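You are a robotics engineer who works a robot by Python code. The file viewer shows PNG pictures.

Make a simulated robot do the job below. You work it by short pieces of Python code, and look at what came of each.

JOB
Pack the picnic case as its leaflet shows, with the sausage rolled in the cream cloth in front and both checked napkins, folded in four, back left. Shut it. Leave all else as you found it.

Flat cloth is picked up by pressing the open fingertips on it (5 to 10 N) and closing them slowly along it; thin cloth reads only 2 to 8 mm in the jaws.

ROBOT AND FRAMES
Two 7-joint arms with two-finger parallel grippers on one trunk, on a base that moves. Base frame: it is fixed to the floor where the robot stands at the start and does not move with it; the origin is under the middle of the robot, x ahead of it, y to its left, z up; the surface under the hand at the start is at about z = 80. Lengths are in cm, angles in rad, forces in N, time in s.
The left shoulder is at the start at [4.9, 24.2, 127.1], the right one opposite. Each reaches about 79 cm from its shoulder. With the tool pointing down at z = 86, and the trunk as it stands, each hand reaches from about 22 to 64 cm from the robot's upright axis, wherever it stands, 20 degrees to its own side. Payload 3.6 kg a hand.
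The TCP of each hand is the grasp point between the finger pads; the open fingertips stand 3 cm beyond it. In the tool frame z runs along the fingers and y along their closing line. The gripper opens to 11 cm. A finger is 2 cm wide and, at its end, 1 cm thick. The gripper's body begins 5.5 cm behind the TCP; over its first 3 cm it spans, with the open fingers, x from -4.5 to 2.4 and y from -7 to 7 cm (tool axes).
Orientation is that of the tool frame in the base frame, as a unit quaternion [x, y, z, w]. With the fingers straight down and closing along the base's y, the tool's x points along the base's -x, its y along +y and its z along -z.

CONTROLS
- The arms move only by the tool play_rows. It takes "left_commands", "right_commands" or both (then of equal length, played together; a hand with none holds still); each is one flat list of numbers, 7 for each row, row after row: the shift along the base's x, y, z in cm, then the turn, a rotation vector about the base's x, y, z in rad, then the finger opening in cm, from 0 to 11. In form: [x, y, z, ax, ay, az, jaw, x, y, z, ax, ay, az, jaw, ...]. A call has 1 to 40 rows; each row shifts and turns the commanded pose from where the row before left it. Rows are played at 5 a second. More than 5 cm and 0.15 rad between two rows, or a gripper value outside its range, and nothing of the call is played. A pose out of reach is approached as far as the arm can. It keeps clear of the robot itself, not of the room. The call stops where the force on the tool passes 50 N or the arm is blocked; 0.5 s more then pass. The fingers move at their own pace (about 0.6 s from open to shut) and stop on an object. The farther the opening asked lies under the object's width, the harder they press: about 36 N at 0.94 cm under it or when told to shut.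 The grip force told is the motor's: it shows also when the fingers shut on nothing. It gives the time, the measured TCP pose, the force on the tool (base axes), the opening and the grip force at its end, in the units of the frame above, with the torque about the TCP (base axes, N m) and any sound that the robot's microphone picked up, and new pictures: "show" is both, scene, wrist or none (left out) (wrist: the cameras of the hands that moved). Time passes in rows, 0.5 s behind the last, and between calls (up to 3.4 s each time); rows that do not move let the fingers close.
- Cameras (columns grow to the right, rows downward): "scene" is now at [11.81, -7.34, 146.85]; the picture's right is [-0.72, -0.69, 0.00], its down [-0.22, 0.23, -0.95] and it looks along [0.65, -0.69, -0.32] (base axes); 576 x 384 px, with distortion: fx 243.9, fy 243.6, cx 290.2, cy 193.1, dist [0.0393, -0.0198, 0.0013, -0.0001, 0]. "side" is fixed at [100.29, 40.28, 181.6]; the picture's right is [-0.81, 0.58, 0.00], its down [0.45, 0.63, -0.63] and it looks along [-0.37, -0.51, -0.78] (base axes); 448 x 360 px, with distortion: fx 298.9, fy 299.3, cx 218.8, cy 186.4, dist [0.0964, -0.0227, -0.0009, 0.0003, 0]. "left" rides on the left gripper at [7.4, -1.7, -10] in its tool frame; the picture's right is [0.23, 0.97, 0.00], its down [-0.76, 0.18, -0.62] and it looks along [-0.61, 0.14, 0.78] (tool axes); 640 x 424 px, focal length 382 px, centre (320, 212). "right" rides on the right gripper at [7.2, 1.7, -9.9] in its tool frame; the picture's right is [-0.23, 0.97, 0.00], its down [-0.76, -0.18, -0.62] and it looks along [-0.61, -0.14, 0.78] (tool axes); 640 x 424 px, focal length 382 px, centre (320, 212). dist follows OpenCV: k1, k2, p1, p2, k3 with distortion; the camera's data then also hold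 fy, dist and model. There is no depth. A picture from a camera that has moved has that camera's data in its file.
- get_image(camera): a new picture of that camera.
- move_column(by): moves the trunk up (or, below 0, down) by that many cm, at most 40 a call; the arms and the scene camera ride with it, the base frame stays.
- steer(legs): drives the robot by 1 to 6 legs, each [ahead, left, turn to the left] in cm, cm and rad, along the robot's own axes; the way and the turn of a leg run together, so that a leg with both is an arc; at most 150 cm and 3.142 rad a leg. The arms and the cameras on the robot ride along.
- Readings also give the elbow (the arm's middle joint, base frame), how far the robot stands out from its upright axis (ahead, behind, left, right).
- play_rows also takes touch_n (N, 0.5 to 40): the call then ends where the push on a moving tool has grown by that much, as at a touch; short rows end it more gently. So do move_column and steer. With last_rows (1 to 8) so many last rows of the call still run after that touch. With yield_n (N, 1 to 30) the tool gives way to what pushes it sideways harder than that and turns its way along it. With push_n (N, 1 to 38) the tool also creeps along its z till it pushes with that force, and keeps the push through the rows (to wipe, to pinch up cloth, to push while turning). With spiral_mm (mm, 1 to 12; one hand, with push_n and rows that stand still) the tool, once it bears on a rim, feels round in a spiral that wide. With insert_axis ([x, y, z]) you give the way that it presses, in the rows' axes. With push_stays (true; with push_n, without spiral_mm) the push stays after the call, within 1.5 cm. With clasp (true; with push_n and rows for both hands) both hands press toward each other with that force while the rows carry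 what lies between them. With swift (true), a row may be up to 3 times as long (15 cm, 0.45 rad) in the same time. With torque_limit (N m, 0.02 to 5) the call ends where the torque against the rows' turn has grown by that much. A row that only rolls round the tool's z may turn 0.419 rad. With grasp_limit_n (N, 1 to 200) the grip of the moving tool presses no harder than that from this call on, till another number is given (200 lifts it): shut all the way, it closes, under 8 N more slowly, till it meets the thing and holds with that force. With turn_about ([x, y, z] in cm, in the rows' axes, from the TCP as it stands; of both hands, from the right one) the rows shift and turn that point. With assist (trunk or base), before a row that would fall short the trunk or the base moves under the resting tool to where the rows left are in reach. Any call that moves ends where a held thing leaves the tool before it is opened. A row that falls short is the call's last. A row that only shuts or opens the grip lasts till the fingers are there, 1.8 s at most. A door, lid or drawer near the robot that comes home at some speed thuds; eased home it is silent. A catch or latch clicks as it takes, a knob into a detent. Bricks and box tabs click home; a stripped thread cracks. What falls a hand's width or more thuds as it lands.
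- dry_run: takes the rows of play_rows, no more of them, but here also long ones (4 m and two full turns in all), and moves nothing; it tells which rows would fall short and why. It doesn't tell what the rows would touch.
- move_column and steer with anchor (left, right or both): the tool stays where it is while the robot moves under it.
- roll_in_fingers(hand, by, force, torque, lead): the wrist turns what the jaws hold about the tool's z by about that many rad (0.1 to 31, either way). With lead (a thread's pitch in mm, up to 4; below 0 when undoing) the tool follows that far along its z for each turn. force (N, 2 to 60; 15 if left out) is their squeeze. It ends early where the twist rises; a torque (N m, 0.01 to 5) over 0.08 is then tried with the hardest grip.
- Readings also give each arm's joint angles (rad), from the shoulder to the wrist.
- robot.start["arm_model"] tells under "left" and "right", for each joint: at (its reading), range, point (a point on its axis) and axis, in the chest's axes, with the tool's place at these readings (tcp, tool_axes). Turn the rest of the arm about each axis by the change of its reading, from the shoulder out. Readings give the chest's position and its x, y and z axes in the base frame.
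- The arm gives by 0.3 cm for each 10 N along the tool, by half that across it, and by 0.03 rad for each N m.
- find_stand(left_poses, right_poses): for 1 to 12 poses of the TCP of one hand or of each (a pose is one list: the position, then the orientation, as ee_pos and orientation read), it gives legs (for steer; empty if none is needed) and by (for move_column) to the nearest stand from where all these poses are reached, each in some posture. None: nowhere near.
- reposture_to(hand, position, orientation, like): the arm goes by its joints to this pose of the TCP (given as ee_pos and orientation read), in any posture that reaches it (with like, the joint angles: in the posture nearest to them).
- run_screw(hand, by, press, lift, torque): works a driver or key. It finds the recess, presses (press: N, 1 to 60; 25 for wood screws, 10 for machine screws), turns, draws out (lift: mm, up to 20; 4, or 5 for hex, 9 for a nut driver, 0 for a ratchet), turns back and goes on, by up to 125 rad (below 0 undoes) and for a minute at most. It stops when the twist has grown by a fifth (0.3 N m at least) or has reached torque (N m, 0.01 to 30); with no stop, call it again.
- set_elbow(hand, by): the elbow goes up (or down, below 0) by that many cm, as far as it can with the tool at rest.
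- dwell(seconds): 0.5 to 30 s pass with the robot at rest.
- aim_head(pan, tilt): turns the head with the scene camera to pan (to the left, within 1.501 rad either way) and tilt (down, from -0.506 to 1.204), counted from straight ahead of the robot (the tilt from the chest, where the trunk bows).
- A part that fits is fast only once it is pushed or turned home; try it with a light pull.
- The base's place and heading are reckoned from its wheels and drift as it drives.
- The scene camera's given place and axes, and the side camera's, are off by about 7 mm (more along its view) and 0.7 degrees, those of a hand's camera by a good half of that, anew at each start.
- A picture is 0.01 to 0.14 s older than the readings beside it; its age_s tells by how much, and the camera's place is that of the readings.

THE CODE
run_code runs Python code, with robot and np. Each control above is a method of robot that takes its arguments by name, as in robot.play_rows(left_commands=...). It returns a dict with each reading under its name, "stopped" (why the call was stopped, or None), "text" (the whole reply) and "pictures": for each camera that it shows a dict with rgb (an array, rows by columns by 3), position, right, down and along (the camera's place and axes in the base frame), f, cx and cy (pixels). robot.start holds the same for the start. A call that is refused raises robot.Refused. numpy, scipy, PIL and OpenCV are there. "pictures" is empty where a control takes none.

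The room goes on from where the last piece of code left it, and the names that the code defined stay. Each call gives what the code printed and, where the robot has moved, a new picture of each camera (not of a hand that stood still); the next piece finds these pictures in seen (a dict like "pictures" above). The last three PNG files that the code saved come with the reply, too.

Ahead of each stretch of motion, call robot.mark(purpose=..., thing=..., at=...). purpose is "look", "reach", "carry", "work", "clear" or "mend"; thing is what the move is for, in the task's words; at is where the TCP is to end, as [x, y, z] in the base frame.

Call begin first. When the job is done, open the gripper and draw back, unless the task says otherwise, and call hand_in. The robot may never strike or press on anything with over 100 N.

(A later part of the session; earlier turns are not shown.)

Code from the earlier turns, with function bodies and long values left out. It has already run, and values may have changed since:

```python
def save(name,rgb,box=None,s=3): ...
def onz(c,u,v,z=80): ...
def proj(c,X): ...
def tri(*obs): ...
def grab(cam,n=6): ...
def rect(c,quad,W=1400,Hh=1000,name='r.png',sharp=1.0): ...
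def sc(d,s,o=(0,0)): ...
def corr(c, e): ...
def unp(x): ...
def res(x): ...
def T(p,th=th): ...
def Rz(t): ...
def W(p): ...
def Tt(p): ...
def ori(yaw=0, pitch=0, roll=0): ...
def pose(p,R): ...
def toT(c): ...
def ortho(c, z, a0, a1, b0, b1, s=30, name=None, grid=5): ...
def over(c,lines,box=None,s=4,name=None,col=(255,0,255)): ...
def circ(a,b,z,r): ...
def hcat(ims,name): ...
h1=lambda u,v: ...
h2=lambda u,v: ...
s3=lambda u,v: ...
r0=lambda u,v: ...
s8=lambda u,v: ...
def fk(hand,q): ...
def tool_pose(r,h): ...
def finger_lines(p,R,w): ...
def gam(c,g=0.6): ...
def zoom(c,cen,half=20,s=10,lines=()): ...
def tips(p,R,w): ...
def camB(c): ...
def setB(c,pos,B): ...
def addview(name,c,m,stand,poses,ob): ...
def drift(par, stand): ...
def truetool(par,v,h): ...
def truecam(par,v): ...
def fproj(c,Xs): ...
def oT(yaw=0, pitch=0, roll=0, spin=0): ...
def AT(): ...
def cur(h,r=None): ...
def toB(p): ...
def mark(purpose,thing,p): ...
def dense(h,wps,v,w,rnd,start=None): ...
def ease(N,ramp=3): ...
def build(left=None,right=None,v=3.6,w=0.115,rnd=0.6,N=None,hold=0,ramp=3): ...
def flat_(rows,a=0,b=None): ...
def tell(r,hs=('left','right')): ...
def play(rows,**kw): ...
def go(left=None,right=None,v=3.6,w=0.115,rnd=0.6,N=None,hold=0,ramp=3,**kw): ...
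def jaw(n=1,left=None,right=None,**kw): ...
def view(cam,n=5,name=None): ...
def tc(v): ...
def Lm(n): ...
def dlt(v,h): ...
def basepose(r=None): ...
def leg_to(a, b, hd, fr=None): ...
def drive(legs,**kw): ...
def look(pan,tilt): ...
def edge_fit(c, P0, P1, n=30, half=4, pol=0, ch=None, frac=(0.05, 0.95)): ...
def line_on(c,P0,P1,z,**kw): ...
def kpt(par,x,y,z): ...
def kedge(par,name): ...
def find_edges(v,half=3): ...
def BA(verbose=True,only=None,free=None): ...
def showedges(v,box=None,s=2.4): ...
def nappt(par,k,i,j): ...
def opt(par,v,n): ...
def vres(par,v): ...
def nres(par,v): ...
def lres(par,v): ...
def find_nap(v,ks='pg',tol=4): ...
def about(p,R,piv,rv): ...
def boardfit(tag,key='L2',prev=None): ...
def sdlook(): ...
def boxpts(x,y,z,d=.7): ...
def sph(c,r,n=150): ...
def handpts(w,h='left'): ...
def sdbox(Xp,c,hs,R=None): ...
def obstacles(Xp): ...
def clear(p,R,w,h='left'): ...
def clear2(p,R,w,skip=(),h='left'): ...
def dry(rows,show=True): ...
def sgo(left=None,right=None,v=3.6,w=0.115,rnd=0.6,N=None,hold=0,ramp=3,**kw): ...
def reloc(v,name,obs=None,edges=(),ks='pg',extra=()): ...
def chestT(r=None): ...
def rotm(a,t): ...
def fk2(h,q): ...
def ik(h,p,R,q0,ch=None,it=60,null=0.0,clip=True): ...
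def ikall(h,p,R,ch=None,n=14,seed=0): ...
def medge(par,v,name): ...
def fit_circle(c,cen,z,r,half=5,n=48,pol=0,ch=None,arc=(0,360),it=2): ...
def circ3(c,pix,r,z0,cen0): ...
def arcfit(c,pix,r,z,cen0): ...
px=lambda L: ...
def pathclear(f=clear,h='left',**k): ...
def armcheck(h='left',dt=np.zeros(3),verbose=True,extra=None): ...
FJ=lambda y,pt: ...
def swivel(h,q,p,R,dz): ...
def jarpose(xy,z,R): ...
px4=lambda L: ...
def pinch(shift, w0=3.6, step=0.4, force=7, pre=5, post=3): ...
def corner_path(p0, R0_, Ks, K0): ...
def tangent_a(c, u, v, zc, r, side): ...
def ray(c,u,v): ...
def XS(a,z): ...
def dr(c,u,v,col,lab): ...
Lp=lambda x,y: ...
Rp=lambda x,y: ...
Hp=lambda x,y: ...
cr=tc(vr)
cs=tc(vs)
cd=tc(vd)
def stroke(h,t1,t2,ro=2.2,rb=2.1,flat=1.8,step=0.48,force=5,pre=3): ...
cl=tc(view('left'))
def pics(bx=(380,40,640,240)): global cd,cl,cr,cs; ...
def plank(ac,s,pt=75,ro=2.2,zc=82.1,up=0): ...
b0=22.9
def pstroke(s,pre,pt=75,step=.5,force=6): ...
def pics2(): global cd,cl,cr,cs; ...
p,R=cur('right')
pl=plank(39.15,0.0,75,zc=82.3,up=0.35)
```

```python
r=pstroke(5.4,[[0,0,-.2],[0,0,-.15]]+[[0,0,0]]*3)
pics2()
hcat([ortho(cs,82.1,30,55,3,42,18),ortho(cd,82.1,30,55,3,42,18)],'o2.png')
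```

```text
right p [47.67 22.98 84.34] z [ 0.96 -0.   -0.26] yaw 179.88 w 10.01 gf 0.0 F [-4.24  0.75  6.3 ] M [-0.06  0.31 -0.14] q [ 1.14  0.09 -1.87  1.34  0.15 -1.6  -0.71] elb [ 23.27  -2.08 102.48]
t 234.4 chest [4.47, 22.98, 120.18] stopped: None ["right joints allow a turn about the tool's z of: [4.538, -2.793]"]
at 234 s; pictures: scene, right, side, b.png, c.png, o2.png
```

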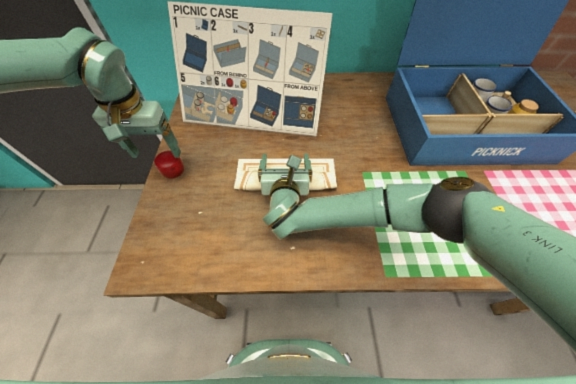

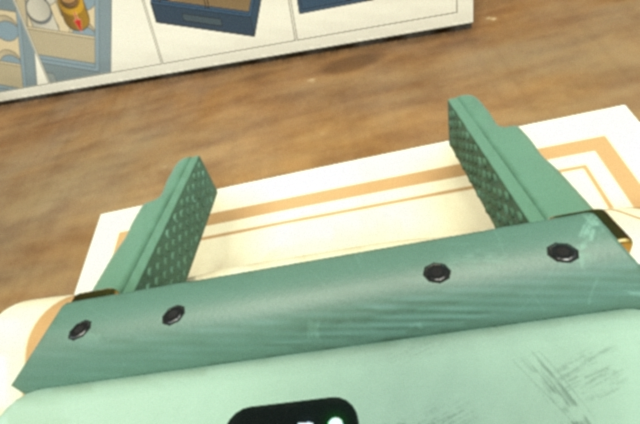

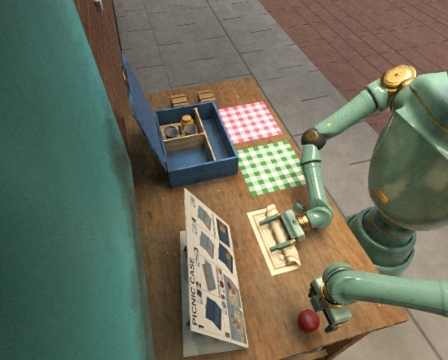

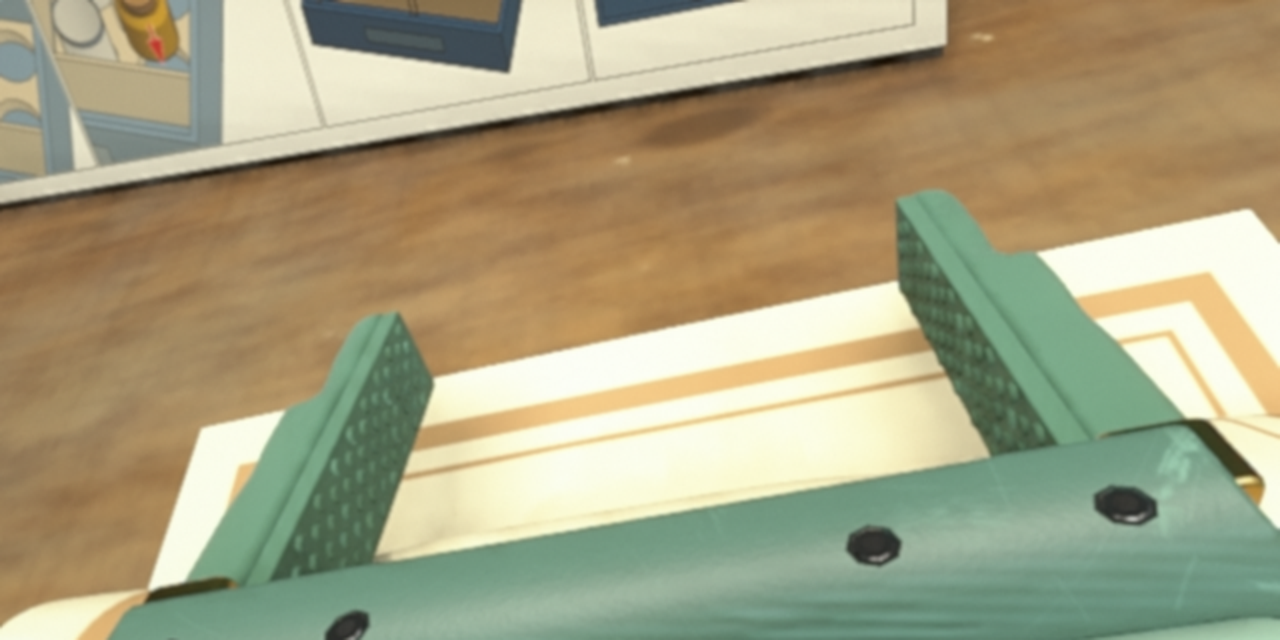

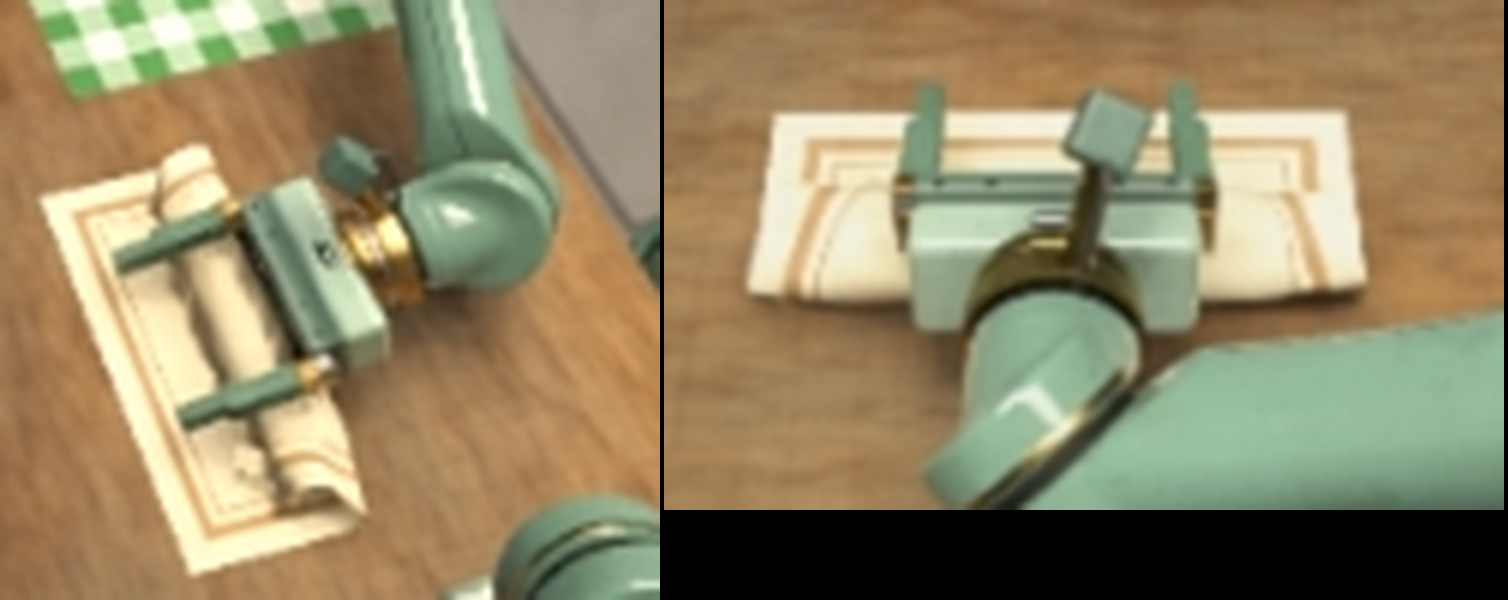

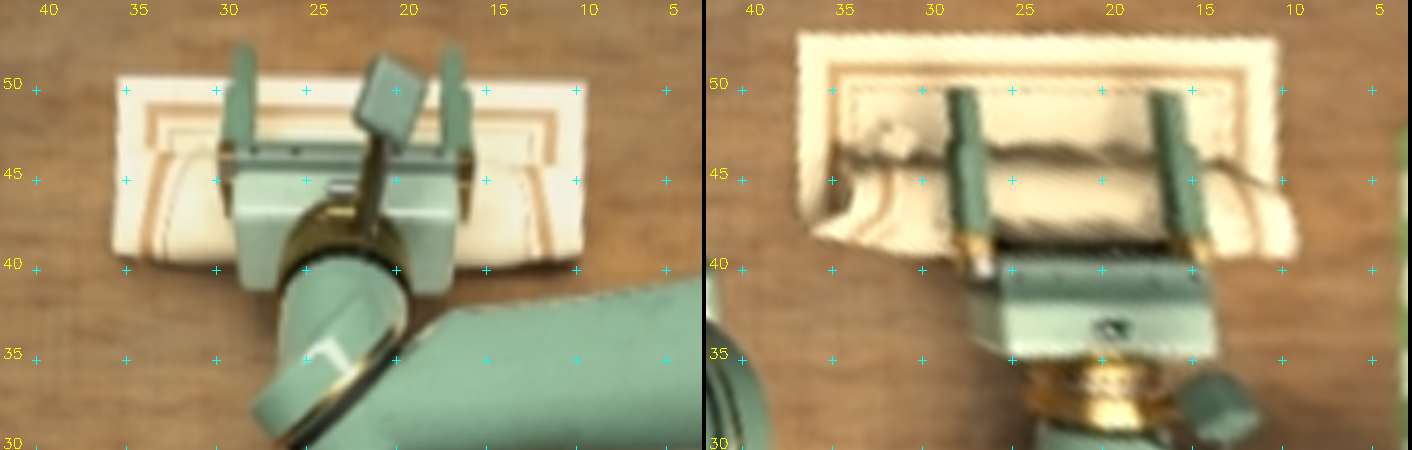

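```python
p,R=cur('right');pl=np.array([43.4-1.2,b0,86.3])
mark('work','sausage in the cream cloth',pl)
r=sgo(right=[(p+[-.5,0,1.0],FJ(0,75),10),(pl+[.8,0,.5],),(pl,)],v=1.6,rnd=.4,ramp=2)
pics2()
hcat([ortho(cs,82.1,35,60,3,42,18),ortho(cd,82.1,35,60,3,42,18)],'o2.png')
cd=tc(view('side',12));over(cd,[],box=(245,195,320,280),s=12,name='c.png')
```

```text
dry(6): every row is in reach
right p [42.27 22.88 86.16] z [ 0.97 -0.   -0.25] yaw 179.87 w 10.01 gf 0.1 F [-2.24  1.4   1.  ] M [-0.07  0.05 -0.18] q [ 1.06  0.16 -1.81  1.58  0.16 -1.83 -0.72] elb [ 21.85  -4.32 100.72]
t 235.9 chest [4.52, 22.97, 120.17] stopped: None ["right joints allow a turn about the tool's z of: [4.538, -2.967]"]
at 236 s; pictures: scene, right, side, b.png, o2.png, c.png
```

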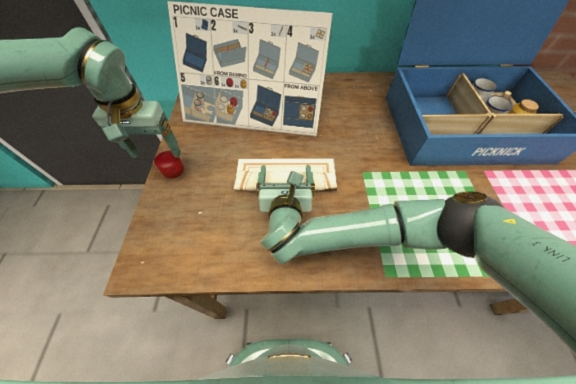

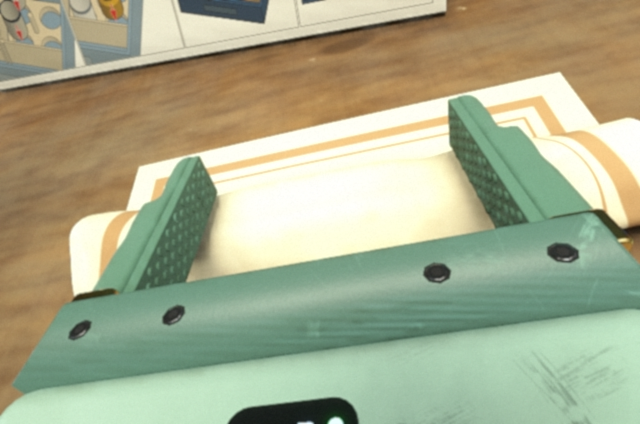

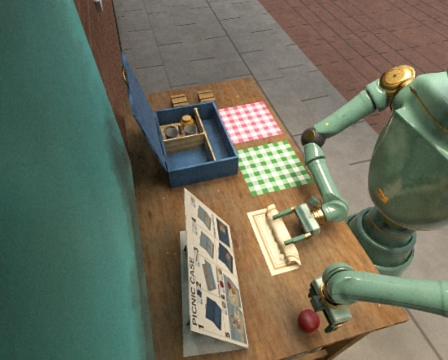

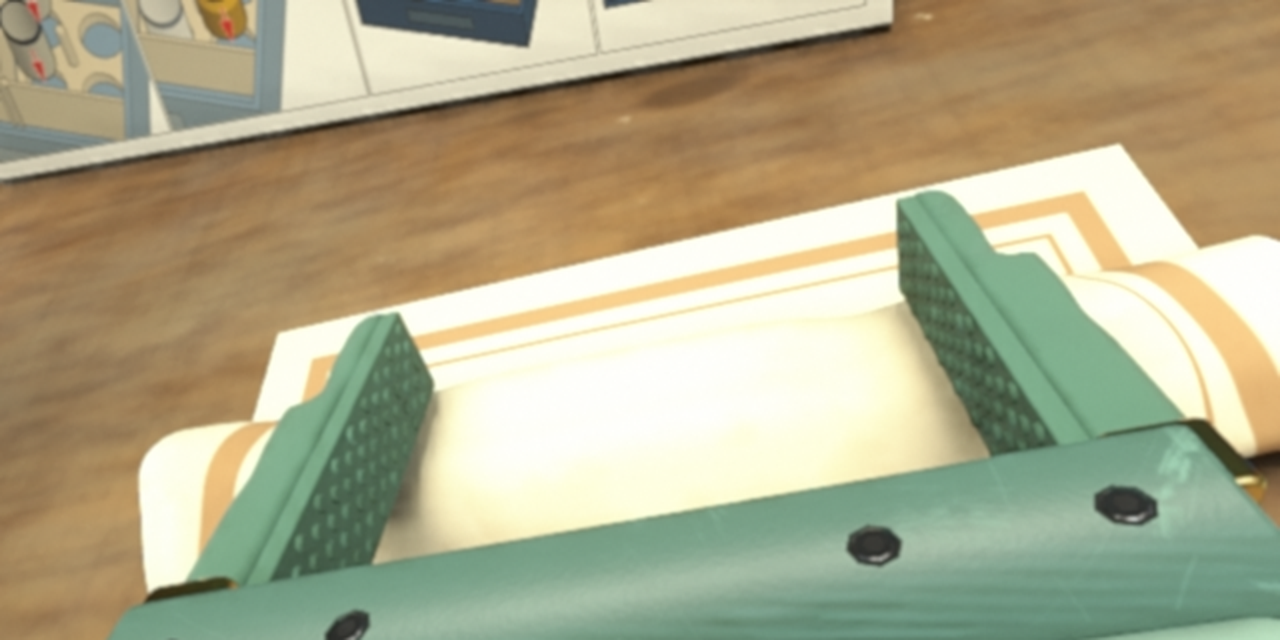

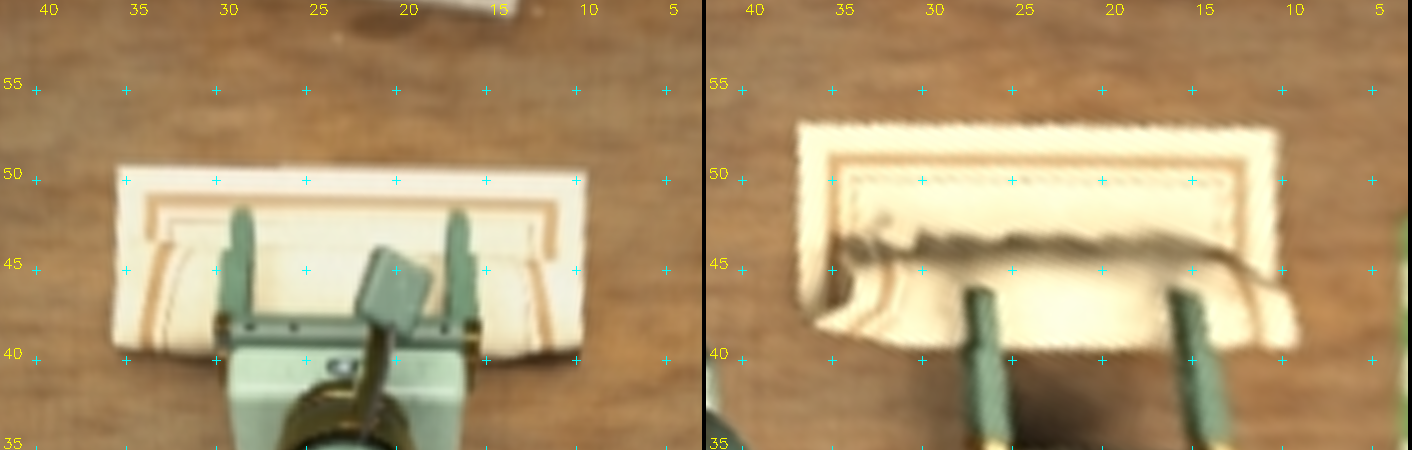

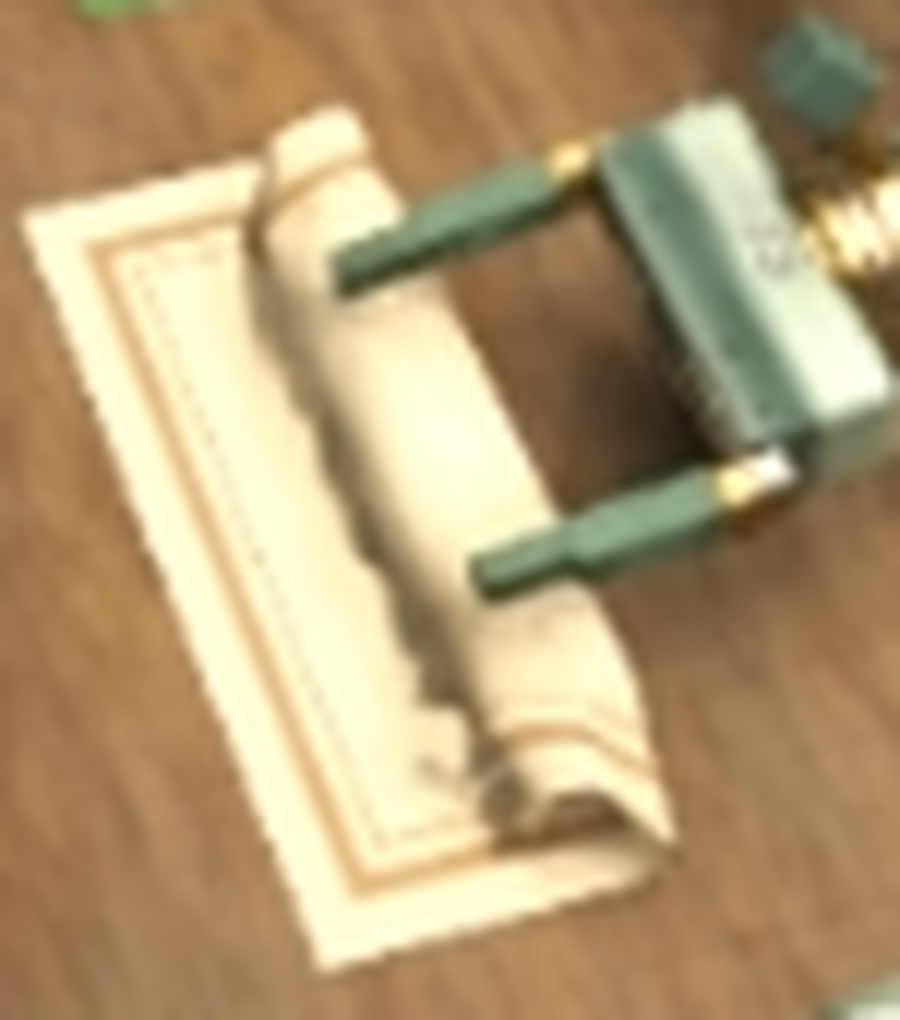

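```python
r=play({'right':np.array([[0,0,-.12,0,0,0,10.]]*9)},touch_n=2.5)
r=pstroke(1.6,[[0,0,0]]*2,step=.35,force=7)
pics2()
print('far corners?')
hcat([ortho(cs,82.1,35,60,3,42,18),ortho(cd,82.1,35,60,3,42,18)],'o2.png')
```

```text
right p [42.31 22.9  85.71] z [ 0.97 -0.   -0.25] yaw 179.88 w 10.01 gf 0.0 F [-2.13  1.12  3.2 ] M [-0.06  0.02 -0.2 ] q [ 1.06  0.16 -1.82  1.57  0.15 -1.82 -0.71] elb [ 21.75  -4.13 100.58]
t 237.6 chest [4.5, 22.97, 120.18] stopped: stopped in row 6 (right hand): the force on the tool changed by as much as was asked; the commanded pose now lies on the row's line, as far along as the tool got ["right joints allow a turn about the tool's z of: [4.363, -2.967]", "stopped in row 6 (right hand): the force on the tool changed by as much as was asked; the commanded pose now lies on the row's line, as far along as the tool got"]
right p [45.42 22.89 85.5 ] z [ 0.97 -0.   -0.25] yaw 179.72 w 10.01 gf 0.0 F [-2.02  2.23  5.8 ] M [-0.06  0.08 -0.21] q [ 1.1   0.13 -1.83  1.46  0.14 -1.7  -0.73] elb [ 22.65  -3.36 101.61]
t 240.5 chest [4.5, 22.98, 120.17] stopped: None ["right joints allow a turn about the tool's z of: [4.363, -2.793]"]
far corners?
at 240 s; pictures: scene, right, side, b.png, c.png, o2.png
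```

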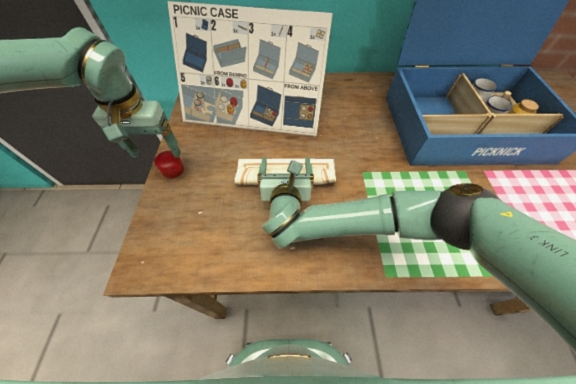

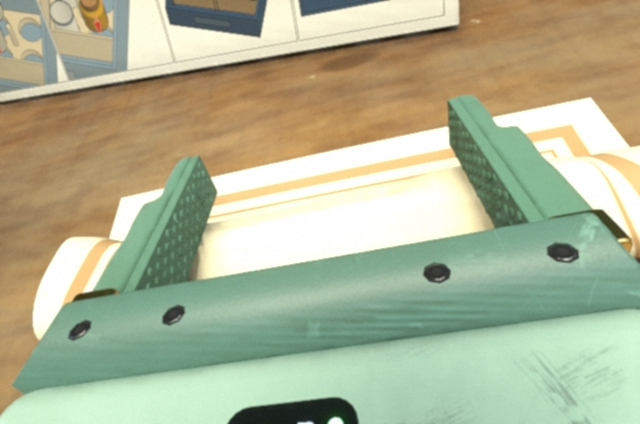

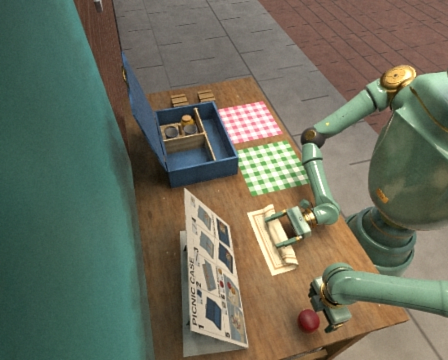

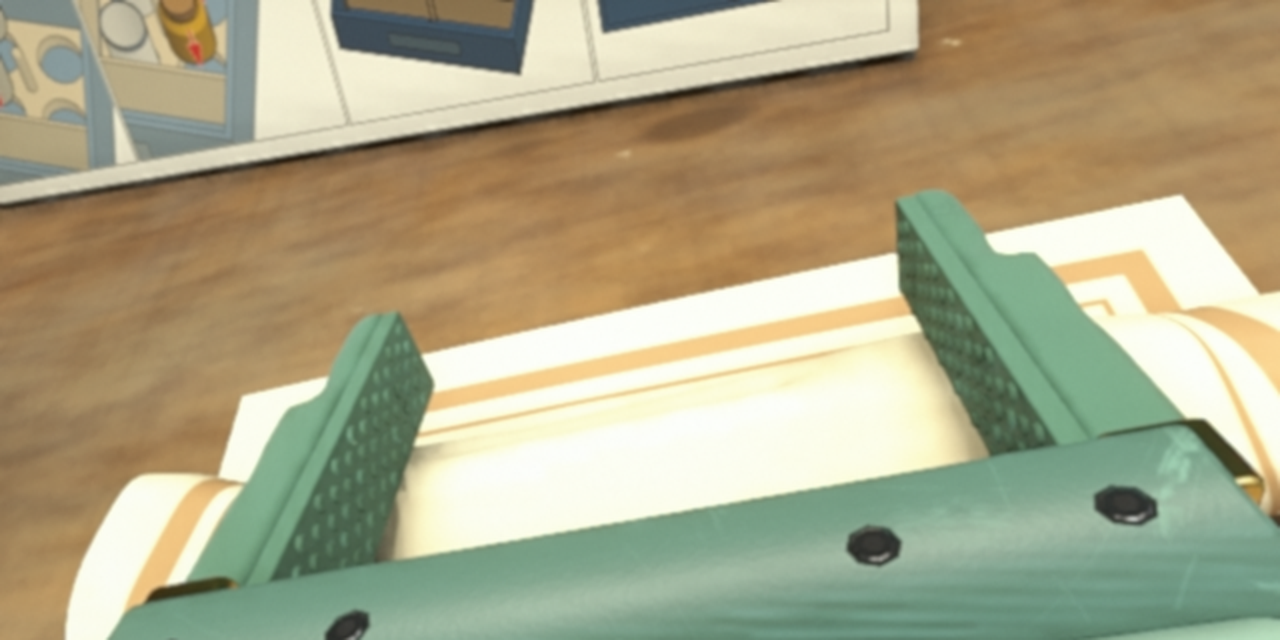

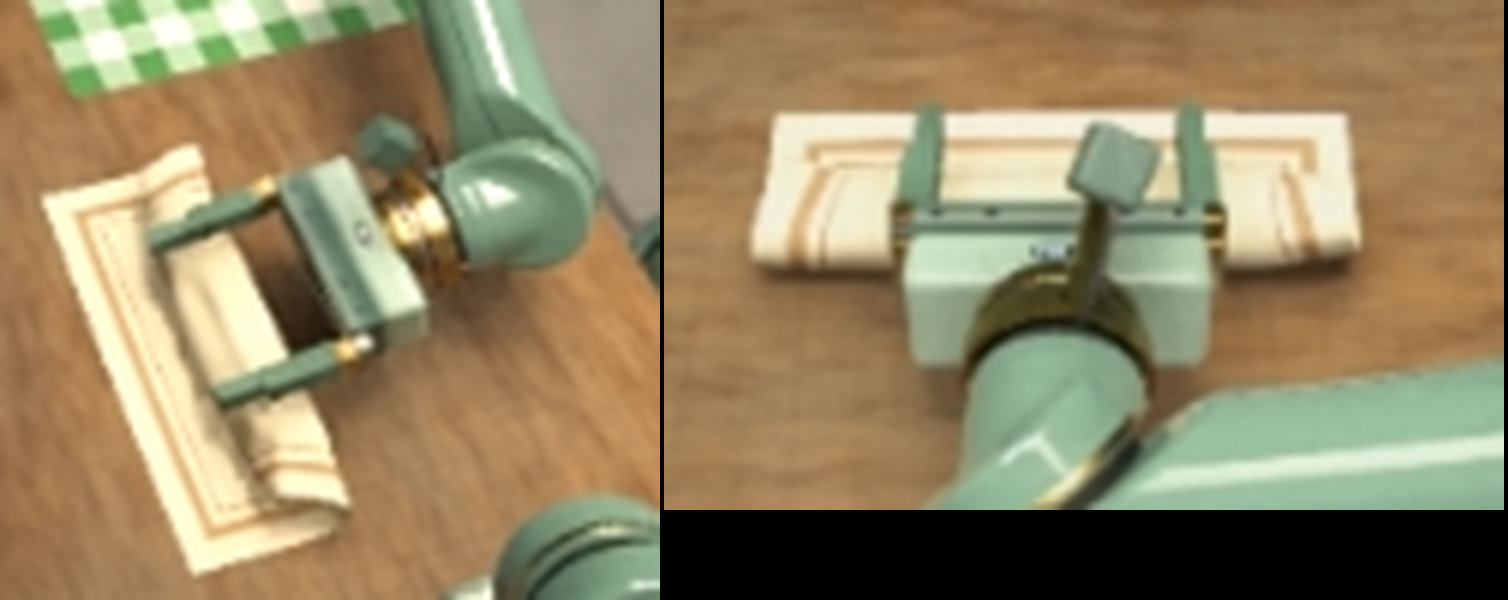

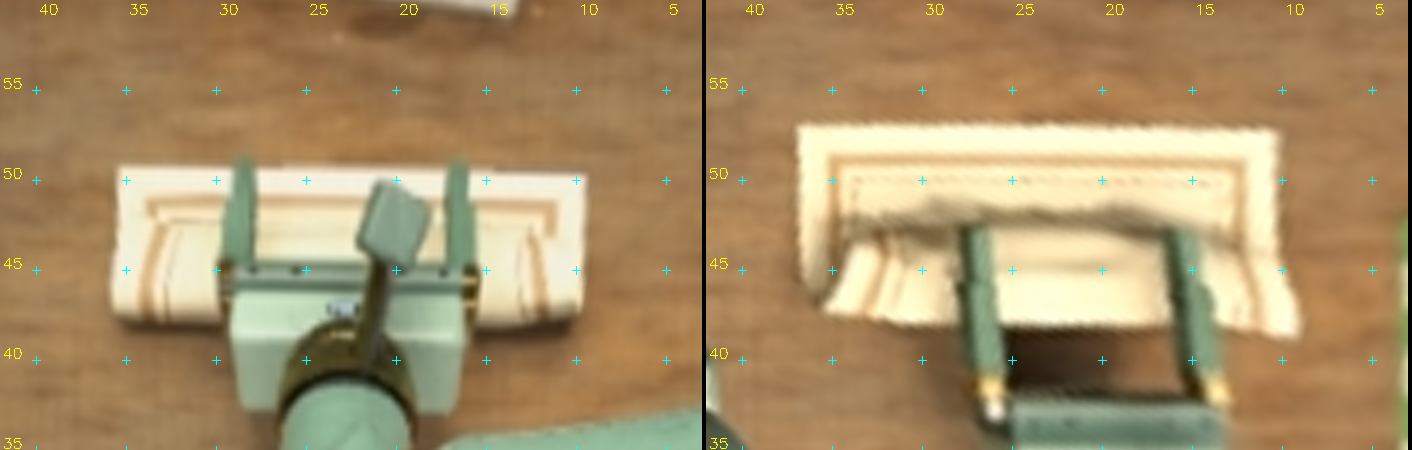

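```python
r=pstroke(3.4,[[0,0,0]],step=.35,force=7)
pics2()
hcat([ortho(cs,82.1,35,60,3,42,18),ortho(cd,82.1,35,60,3,42,18)],'o2.png')
```

```text
right p [52.17 22.9  84.96] z [ 0.97 -0.   -0.26] yaw 179.87 w 10.01 gf 0.1 F [-2.05  0.62  5.9 ] M [-0.05  0.19 -0.17] q [ 1.18  0.04 -1.86  1.16  0.11 -1.42 -0.77] elb [ 23.86  -0.59 103.49]
t 245.3 chest [4.49, 22.97, 120.18] stopped: None ["right joints allow a turn about the tool's z of: [4.538, -2.618]"]
at 245 s; pictures: scene, right, side, b.png, c.png, o2.png
```

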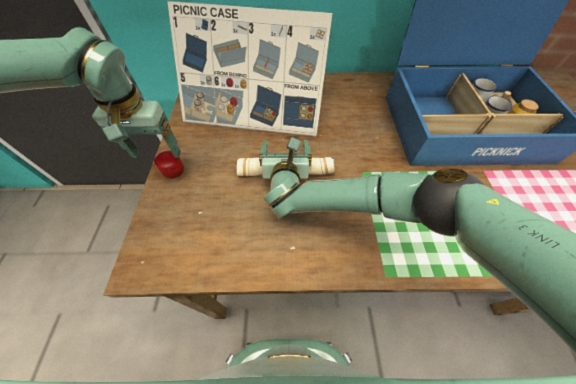

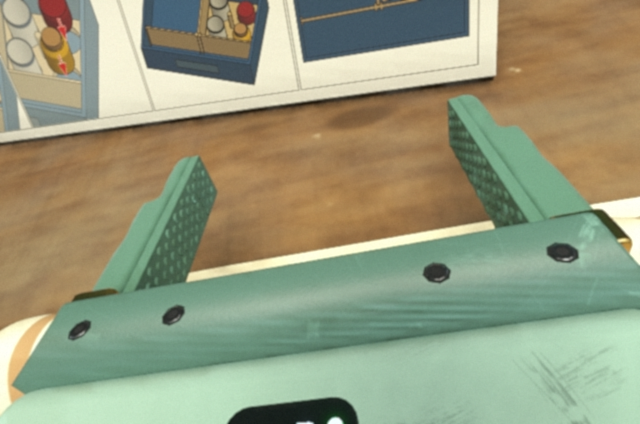

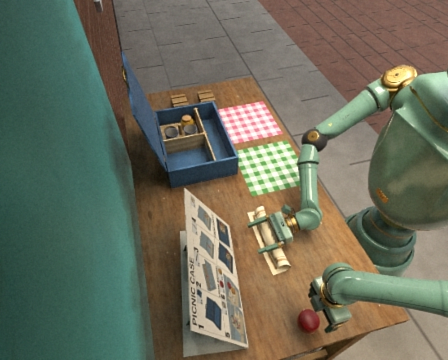

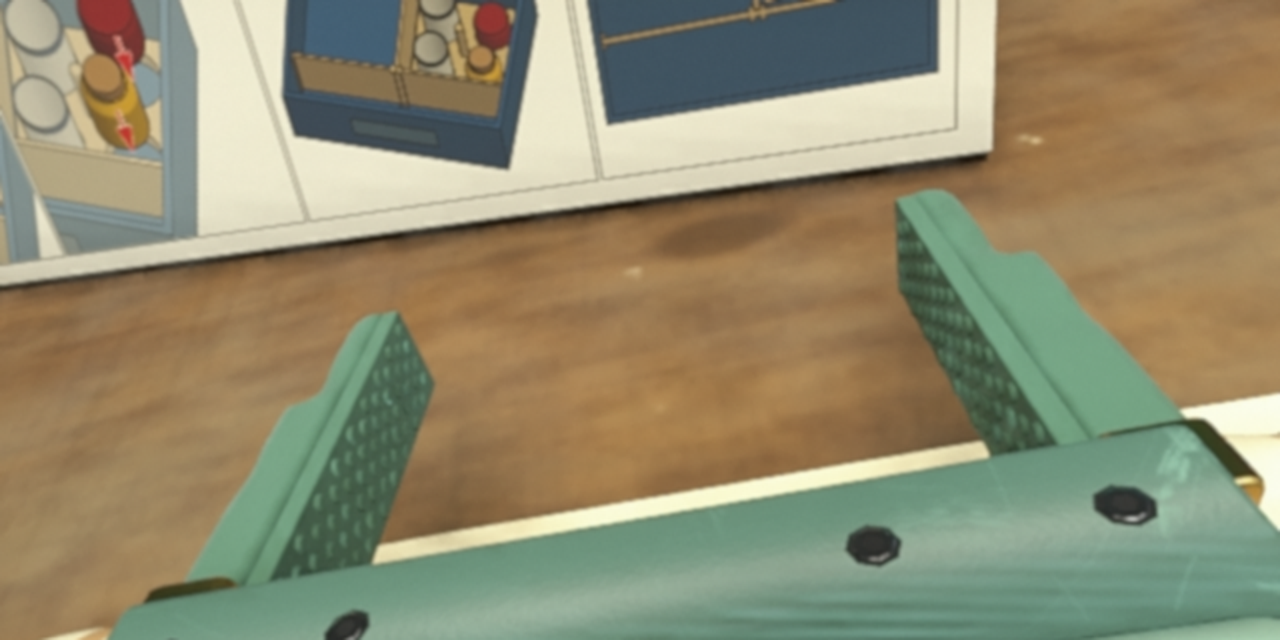

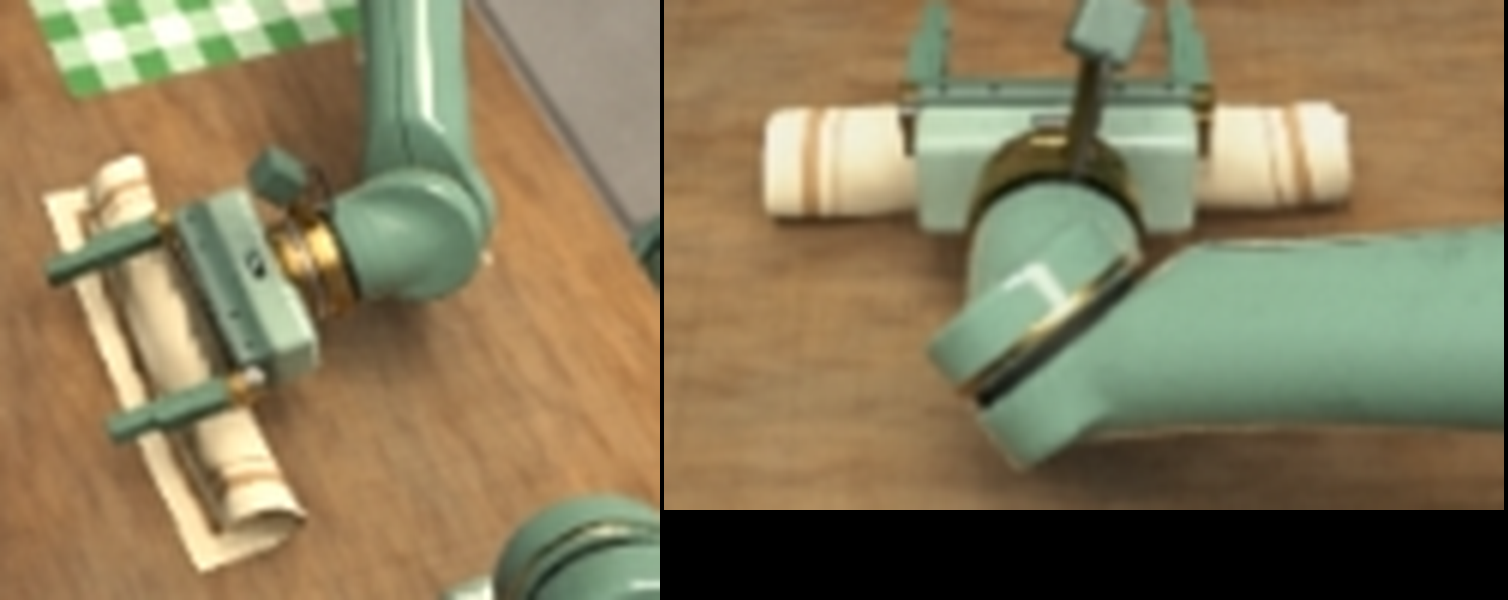

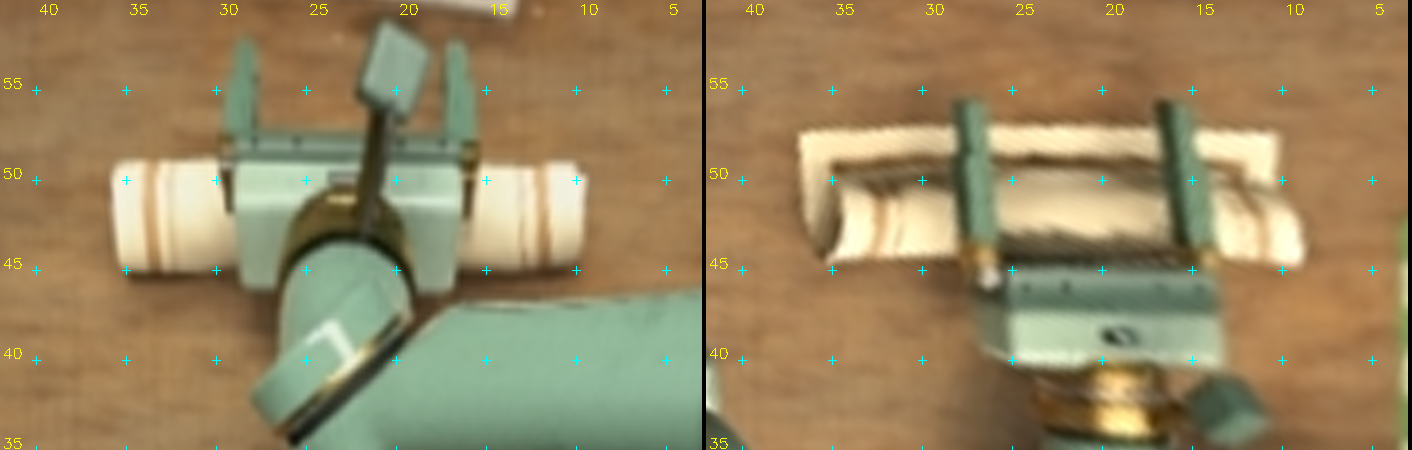

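```python
p,R=cur('right');pl=np.array([48.1-1.45,b0,86.6])
print(clear(pl+[10.7,0,-1.8],FJ(0,75),10,'right'))
mark('work','sausage in the cream cloth',pl+[10.6,0,-1.8])
r=sgo(right=[(p+[-.5,0,1.0],FJ(0,75),10),(pl+[.8,0,.5],),(pl,)],v=1.6,rnd=.4,ramp=2)
r=play({'right':np.array([[0,0,-.12,0,0,0,10.]]*9)},touch_n=2.5)
assert r['stopped']
r=pstroke(5.4,[[0,0,0]]*2,step=.38,force=7)
pics2()
hcat([ortho(cs,82.1,40,65,3,42,18),ortho(cd,82.1,40,65,3,42,18)],'o2.png')
```

```text
(1.9, 'body', 'table')
dry(6): every row is in reach
right p [46.66 22.84 86.43] z [ 0.97  0.01 -0.26] yaw -179.69 w 10.01 gf 0.0 F [-2.22  1.62  0.9 ] M [-0.06  0.03 -0.2 ] q [ 1.12  0.14 -1.8   1.46  0.14 -1.66 -0.78] elb [ 22.86  -3.64 102.1 ]
t 246.9 chest [4.52, 22.96, 120.17] stopped: None ["right joints allow a turn about the tool's z of: [4.189, -2.793]"]
right p [46.65 22.9  86.31] z [ 0.97  0.01 -0.26] yaw -179.63 w 10.01 gf 0.1 F [-2.37  1.46  1.1 ] M [-0.05  0.02 -0.18] q [ 1.12  0.14 -1.8   1.45  0.13 -1.65 -0.78] elb [ 22.89  -3.62 102.01]
t 248.3 chest [4.51, 22.98, 120.17] stopped: stopped in row 5 (right hand): the force on the tool changed by as much as was asked; the commanded pose now lies on the row's line, as far along as the tool got ["right joints allow a turn about the tool's z of: [4.189, -2.793]", "stopped in row 5 (right hand): the force on the tool changed by as much as was asked; the commanded pose now lies on the row's line, as far along as the tool got"]
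right p [57.27 22.78 84.74] z [ 0.97  0.01 -0.26] yaw -179.61 w 10.01 gf 0.1 F [-2.72  2.39  5.8 ] M [-0.11  0.2  -0.22] q [ 1.2  -0.06 -1.86  0.87  0.05 -1.16 -0.82] elb [ 24.08   2.48 104.3 ]
t 254.9 chest [4.5, 22.99, 120.18] stopped: None ["right joints allow a turn about the tool's z of: [4.538, -2.443]"]
at 255 s; pictures: scene, right, side, b.png, c.png, o2.png
```

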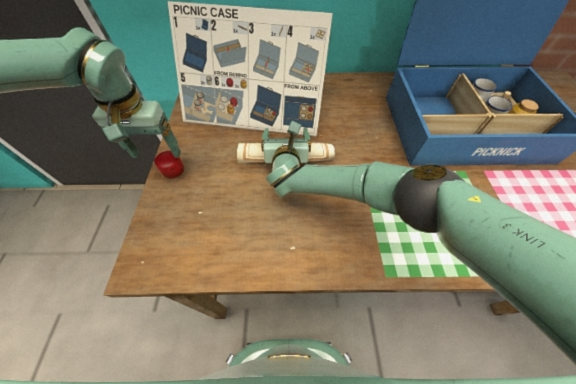

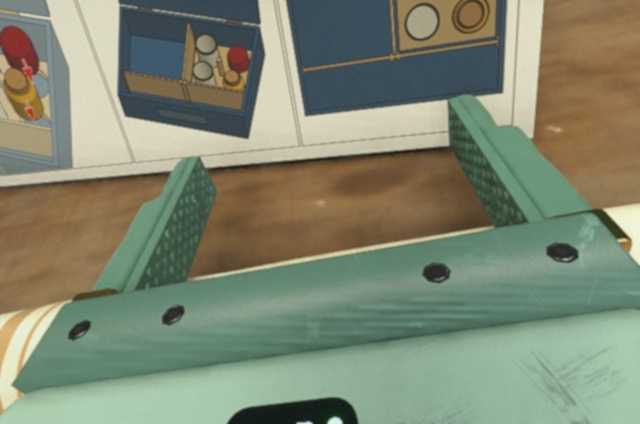

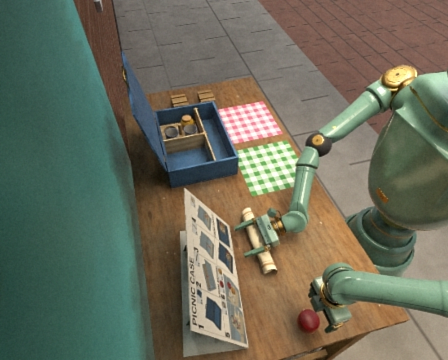

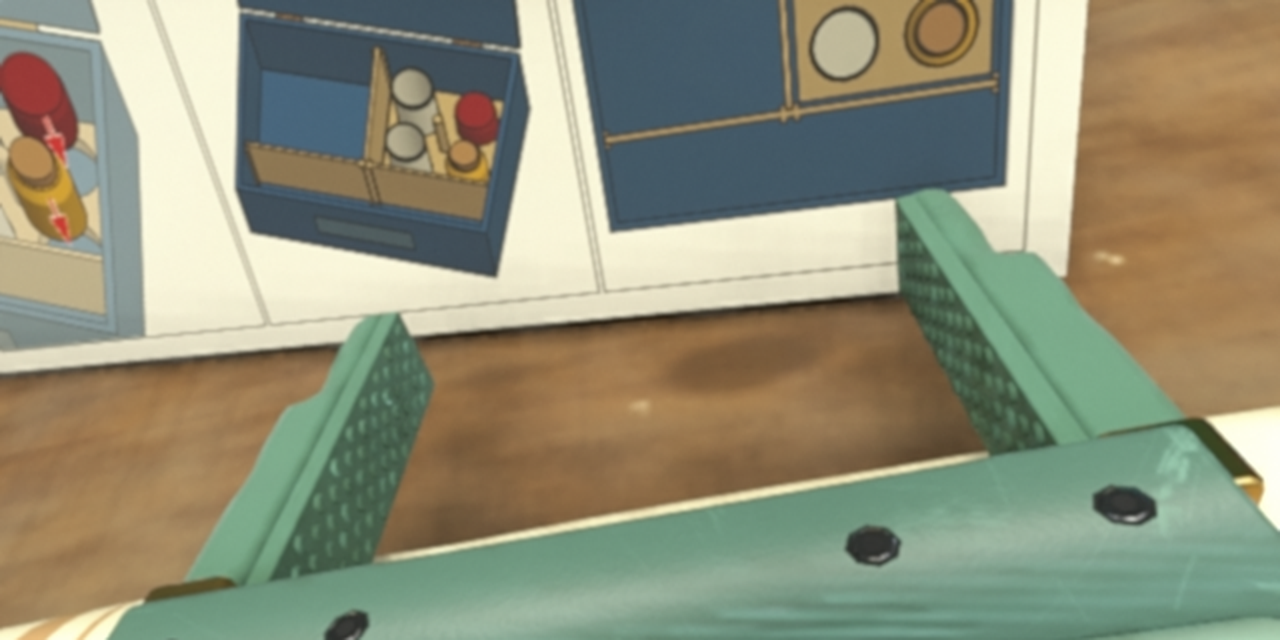

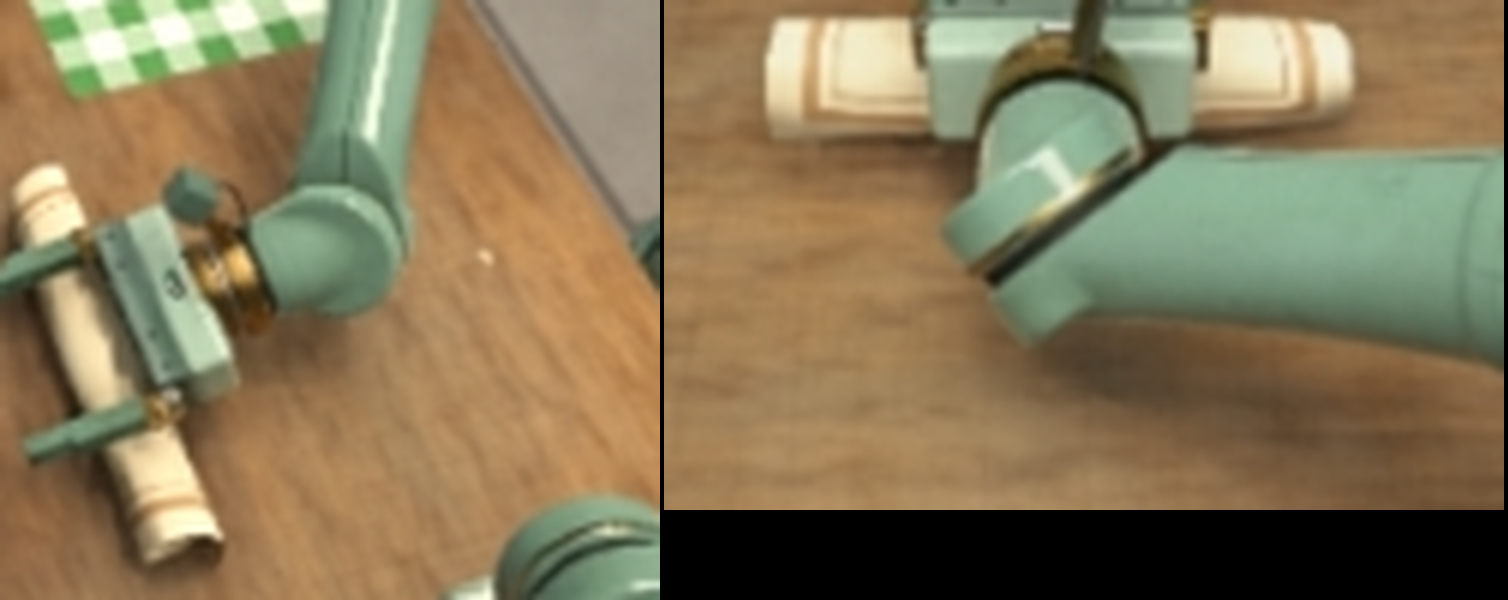

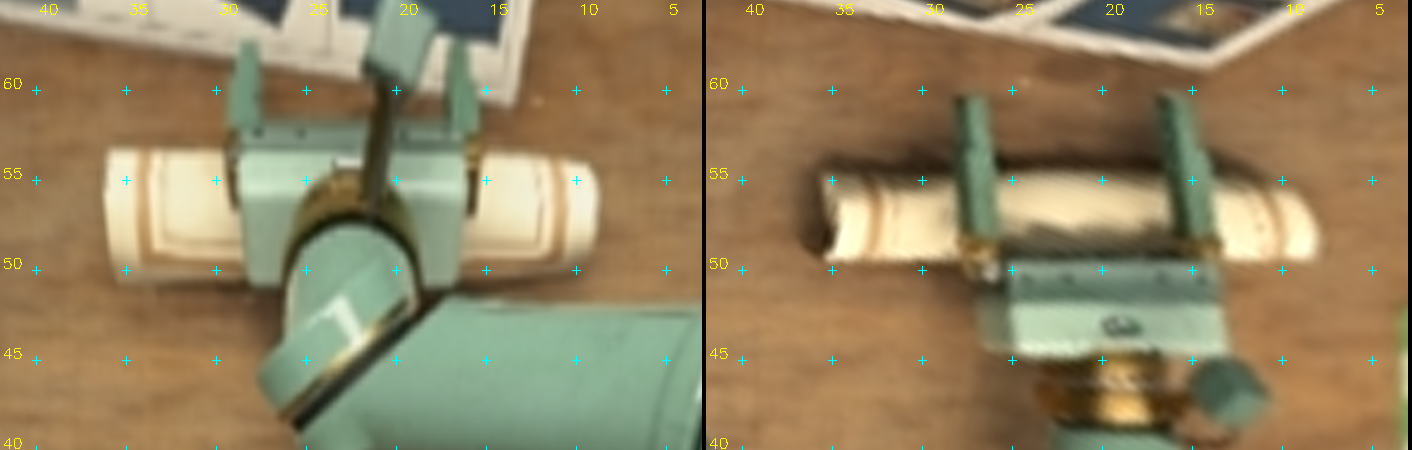

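```python
cl=tc(view('left',8))
over(cl,[],box=(220,40,400,220),s=5,name='a.png')
hcat([over(cs,[],box=(145,140,195,190),s=12),over(cd,[],box=(285,298,335,348),s=12)],'c.png')
print(cl['position'])
```

```text
[ 39.49  51.69 101.99]
at 255 s; pictures: a.png, c.png
```

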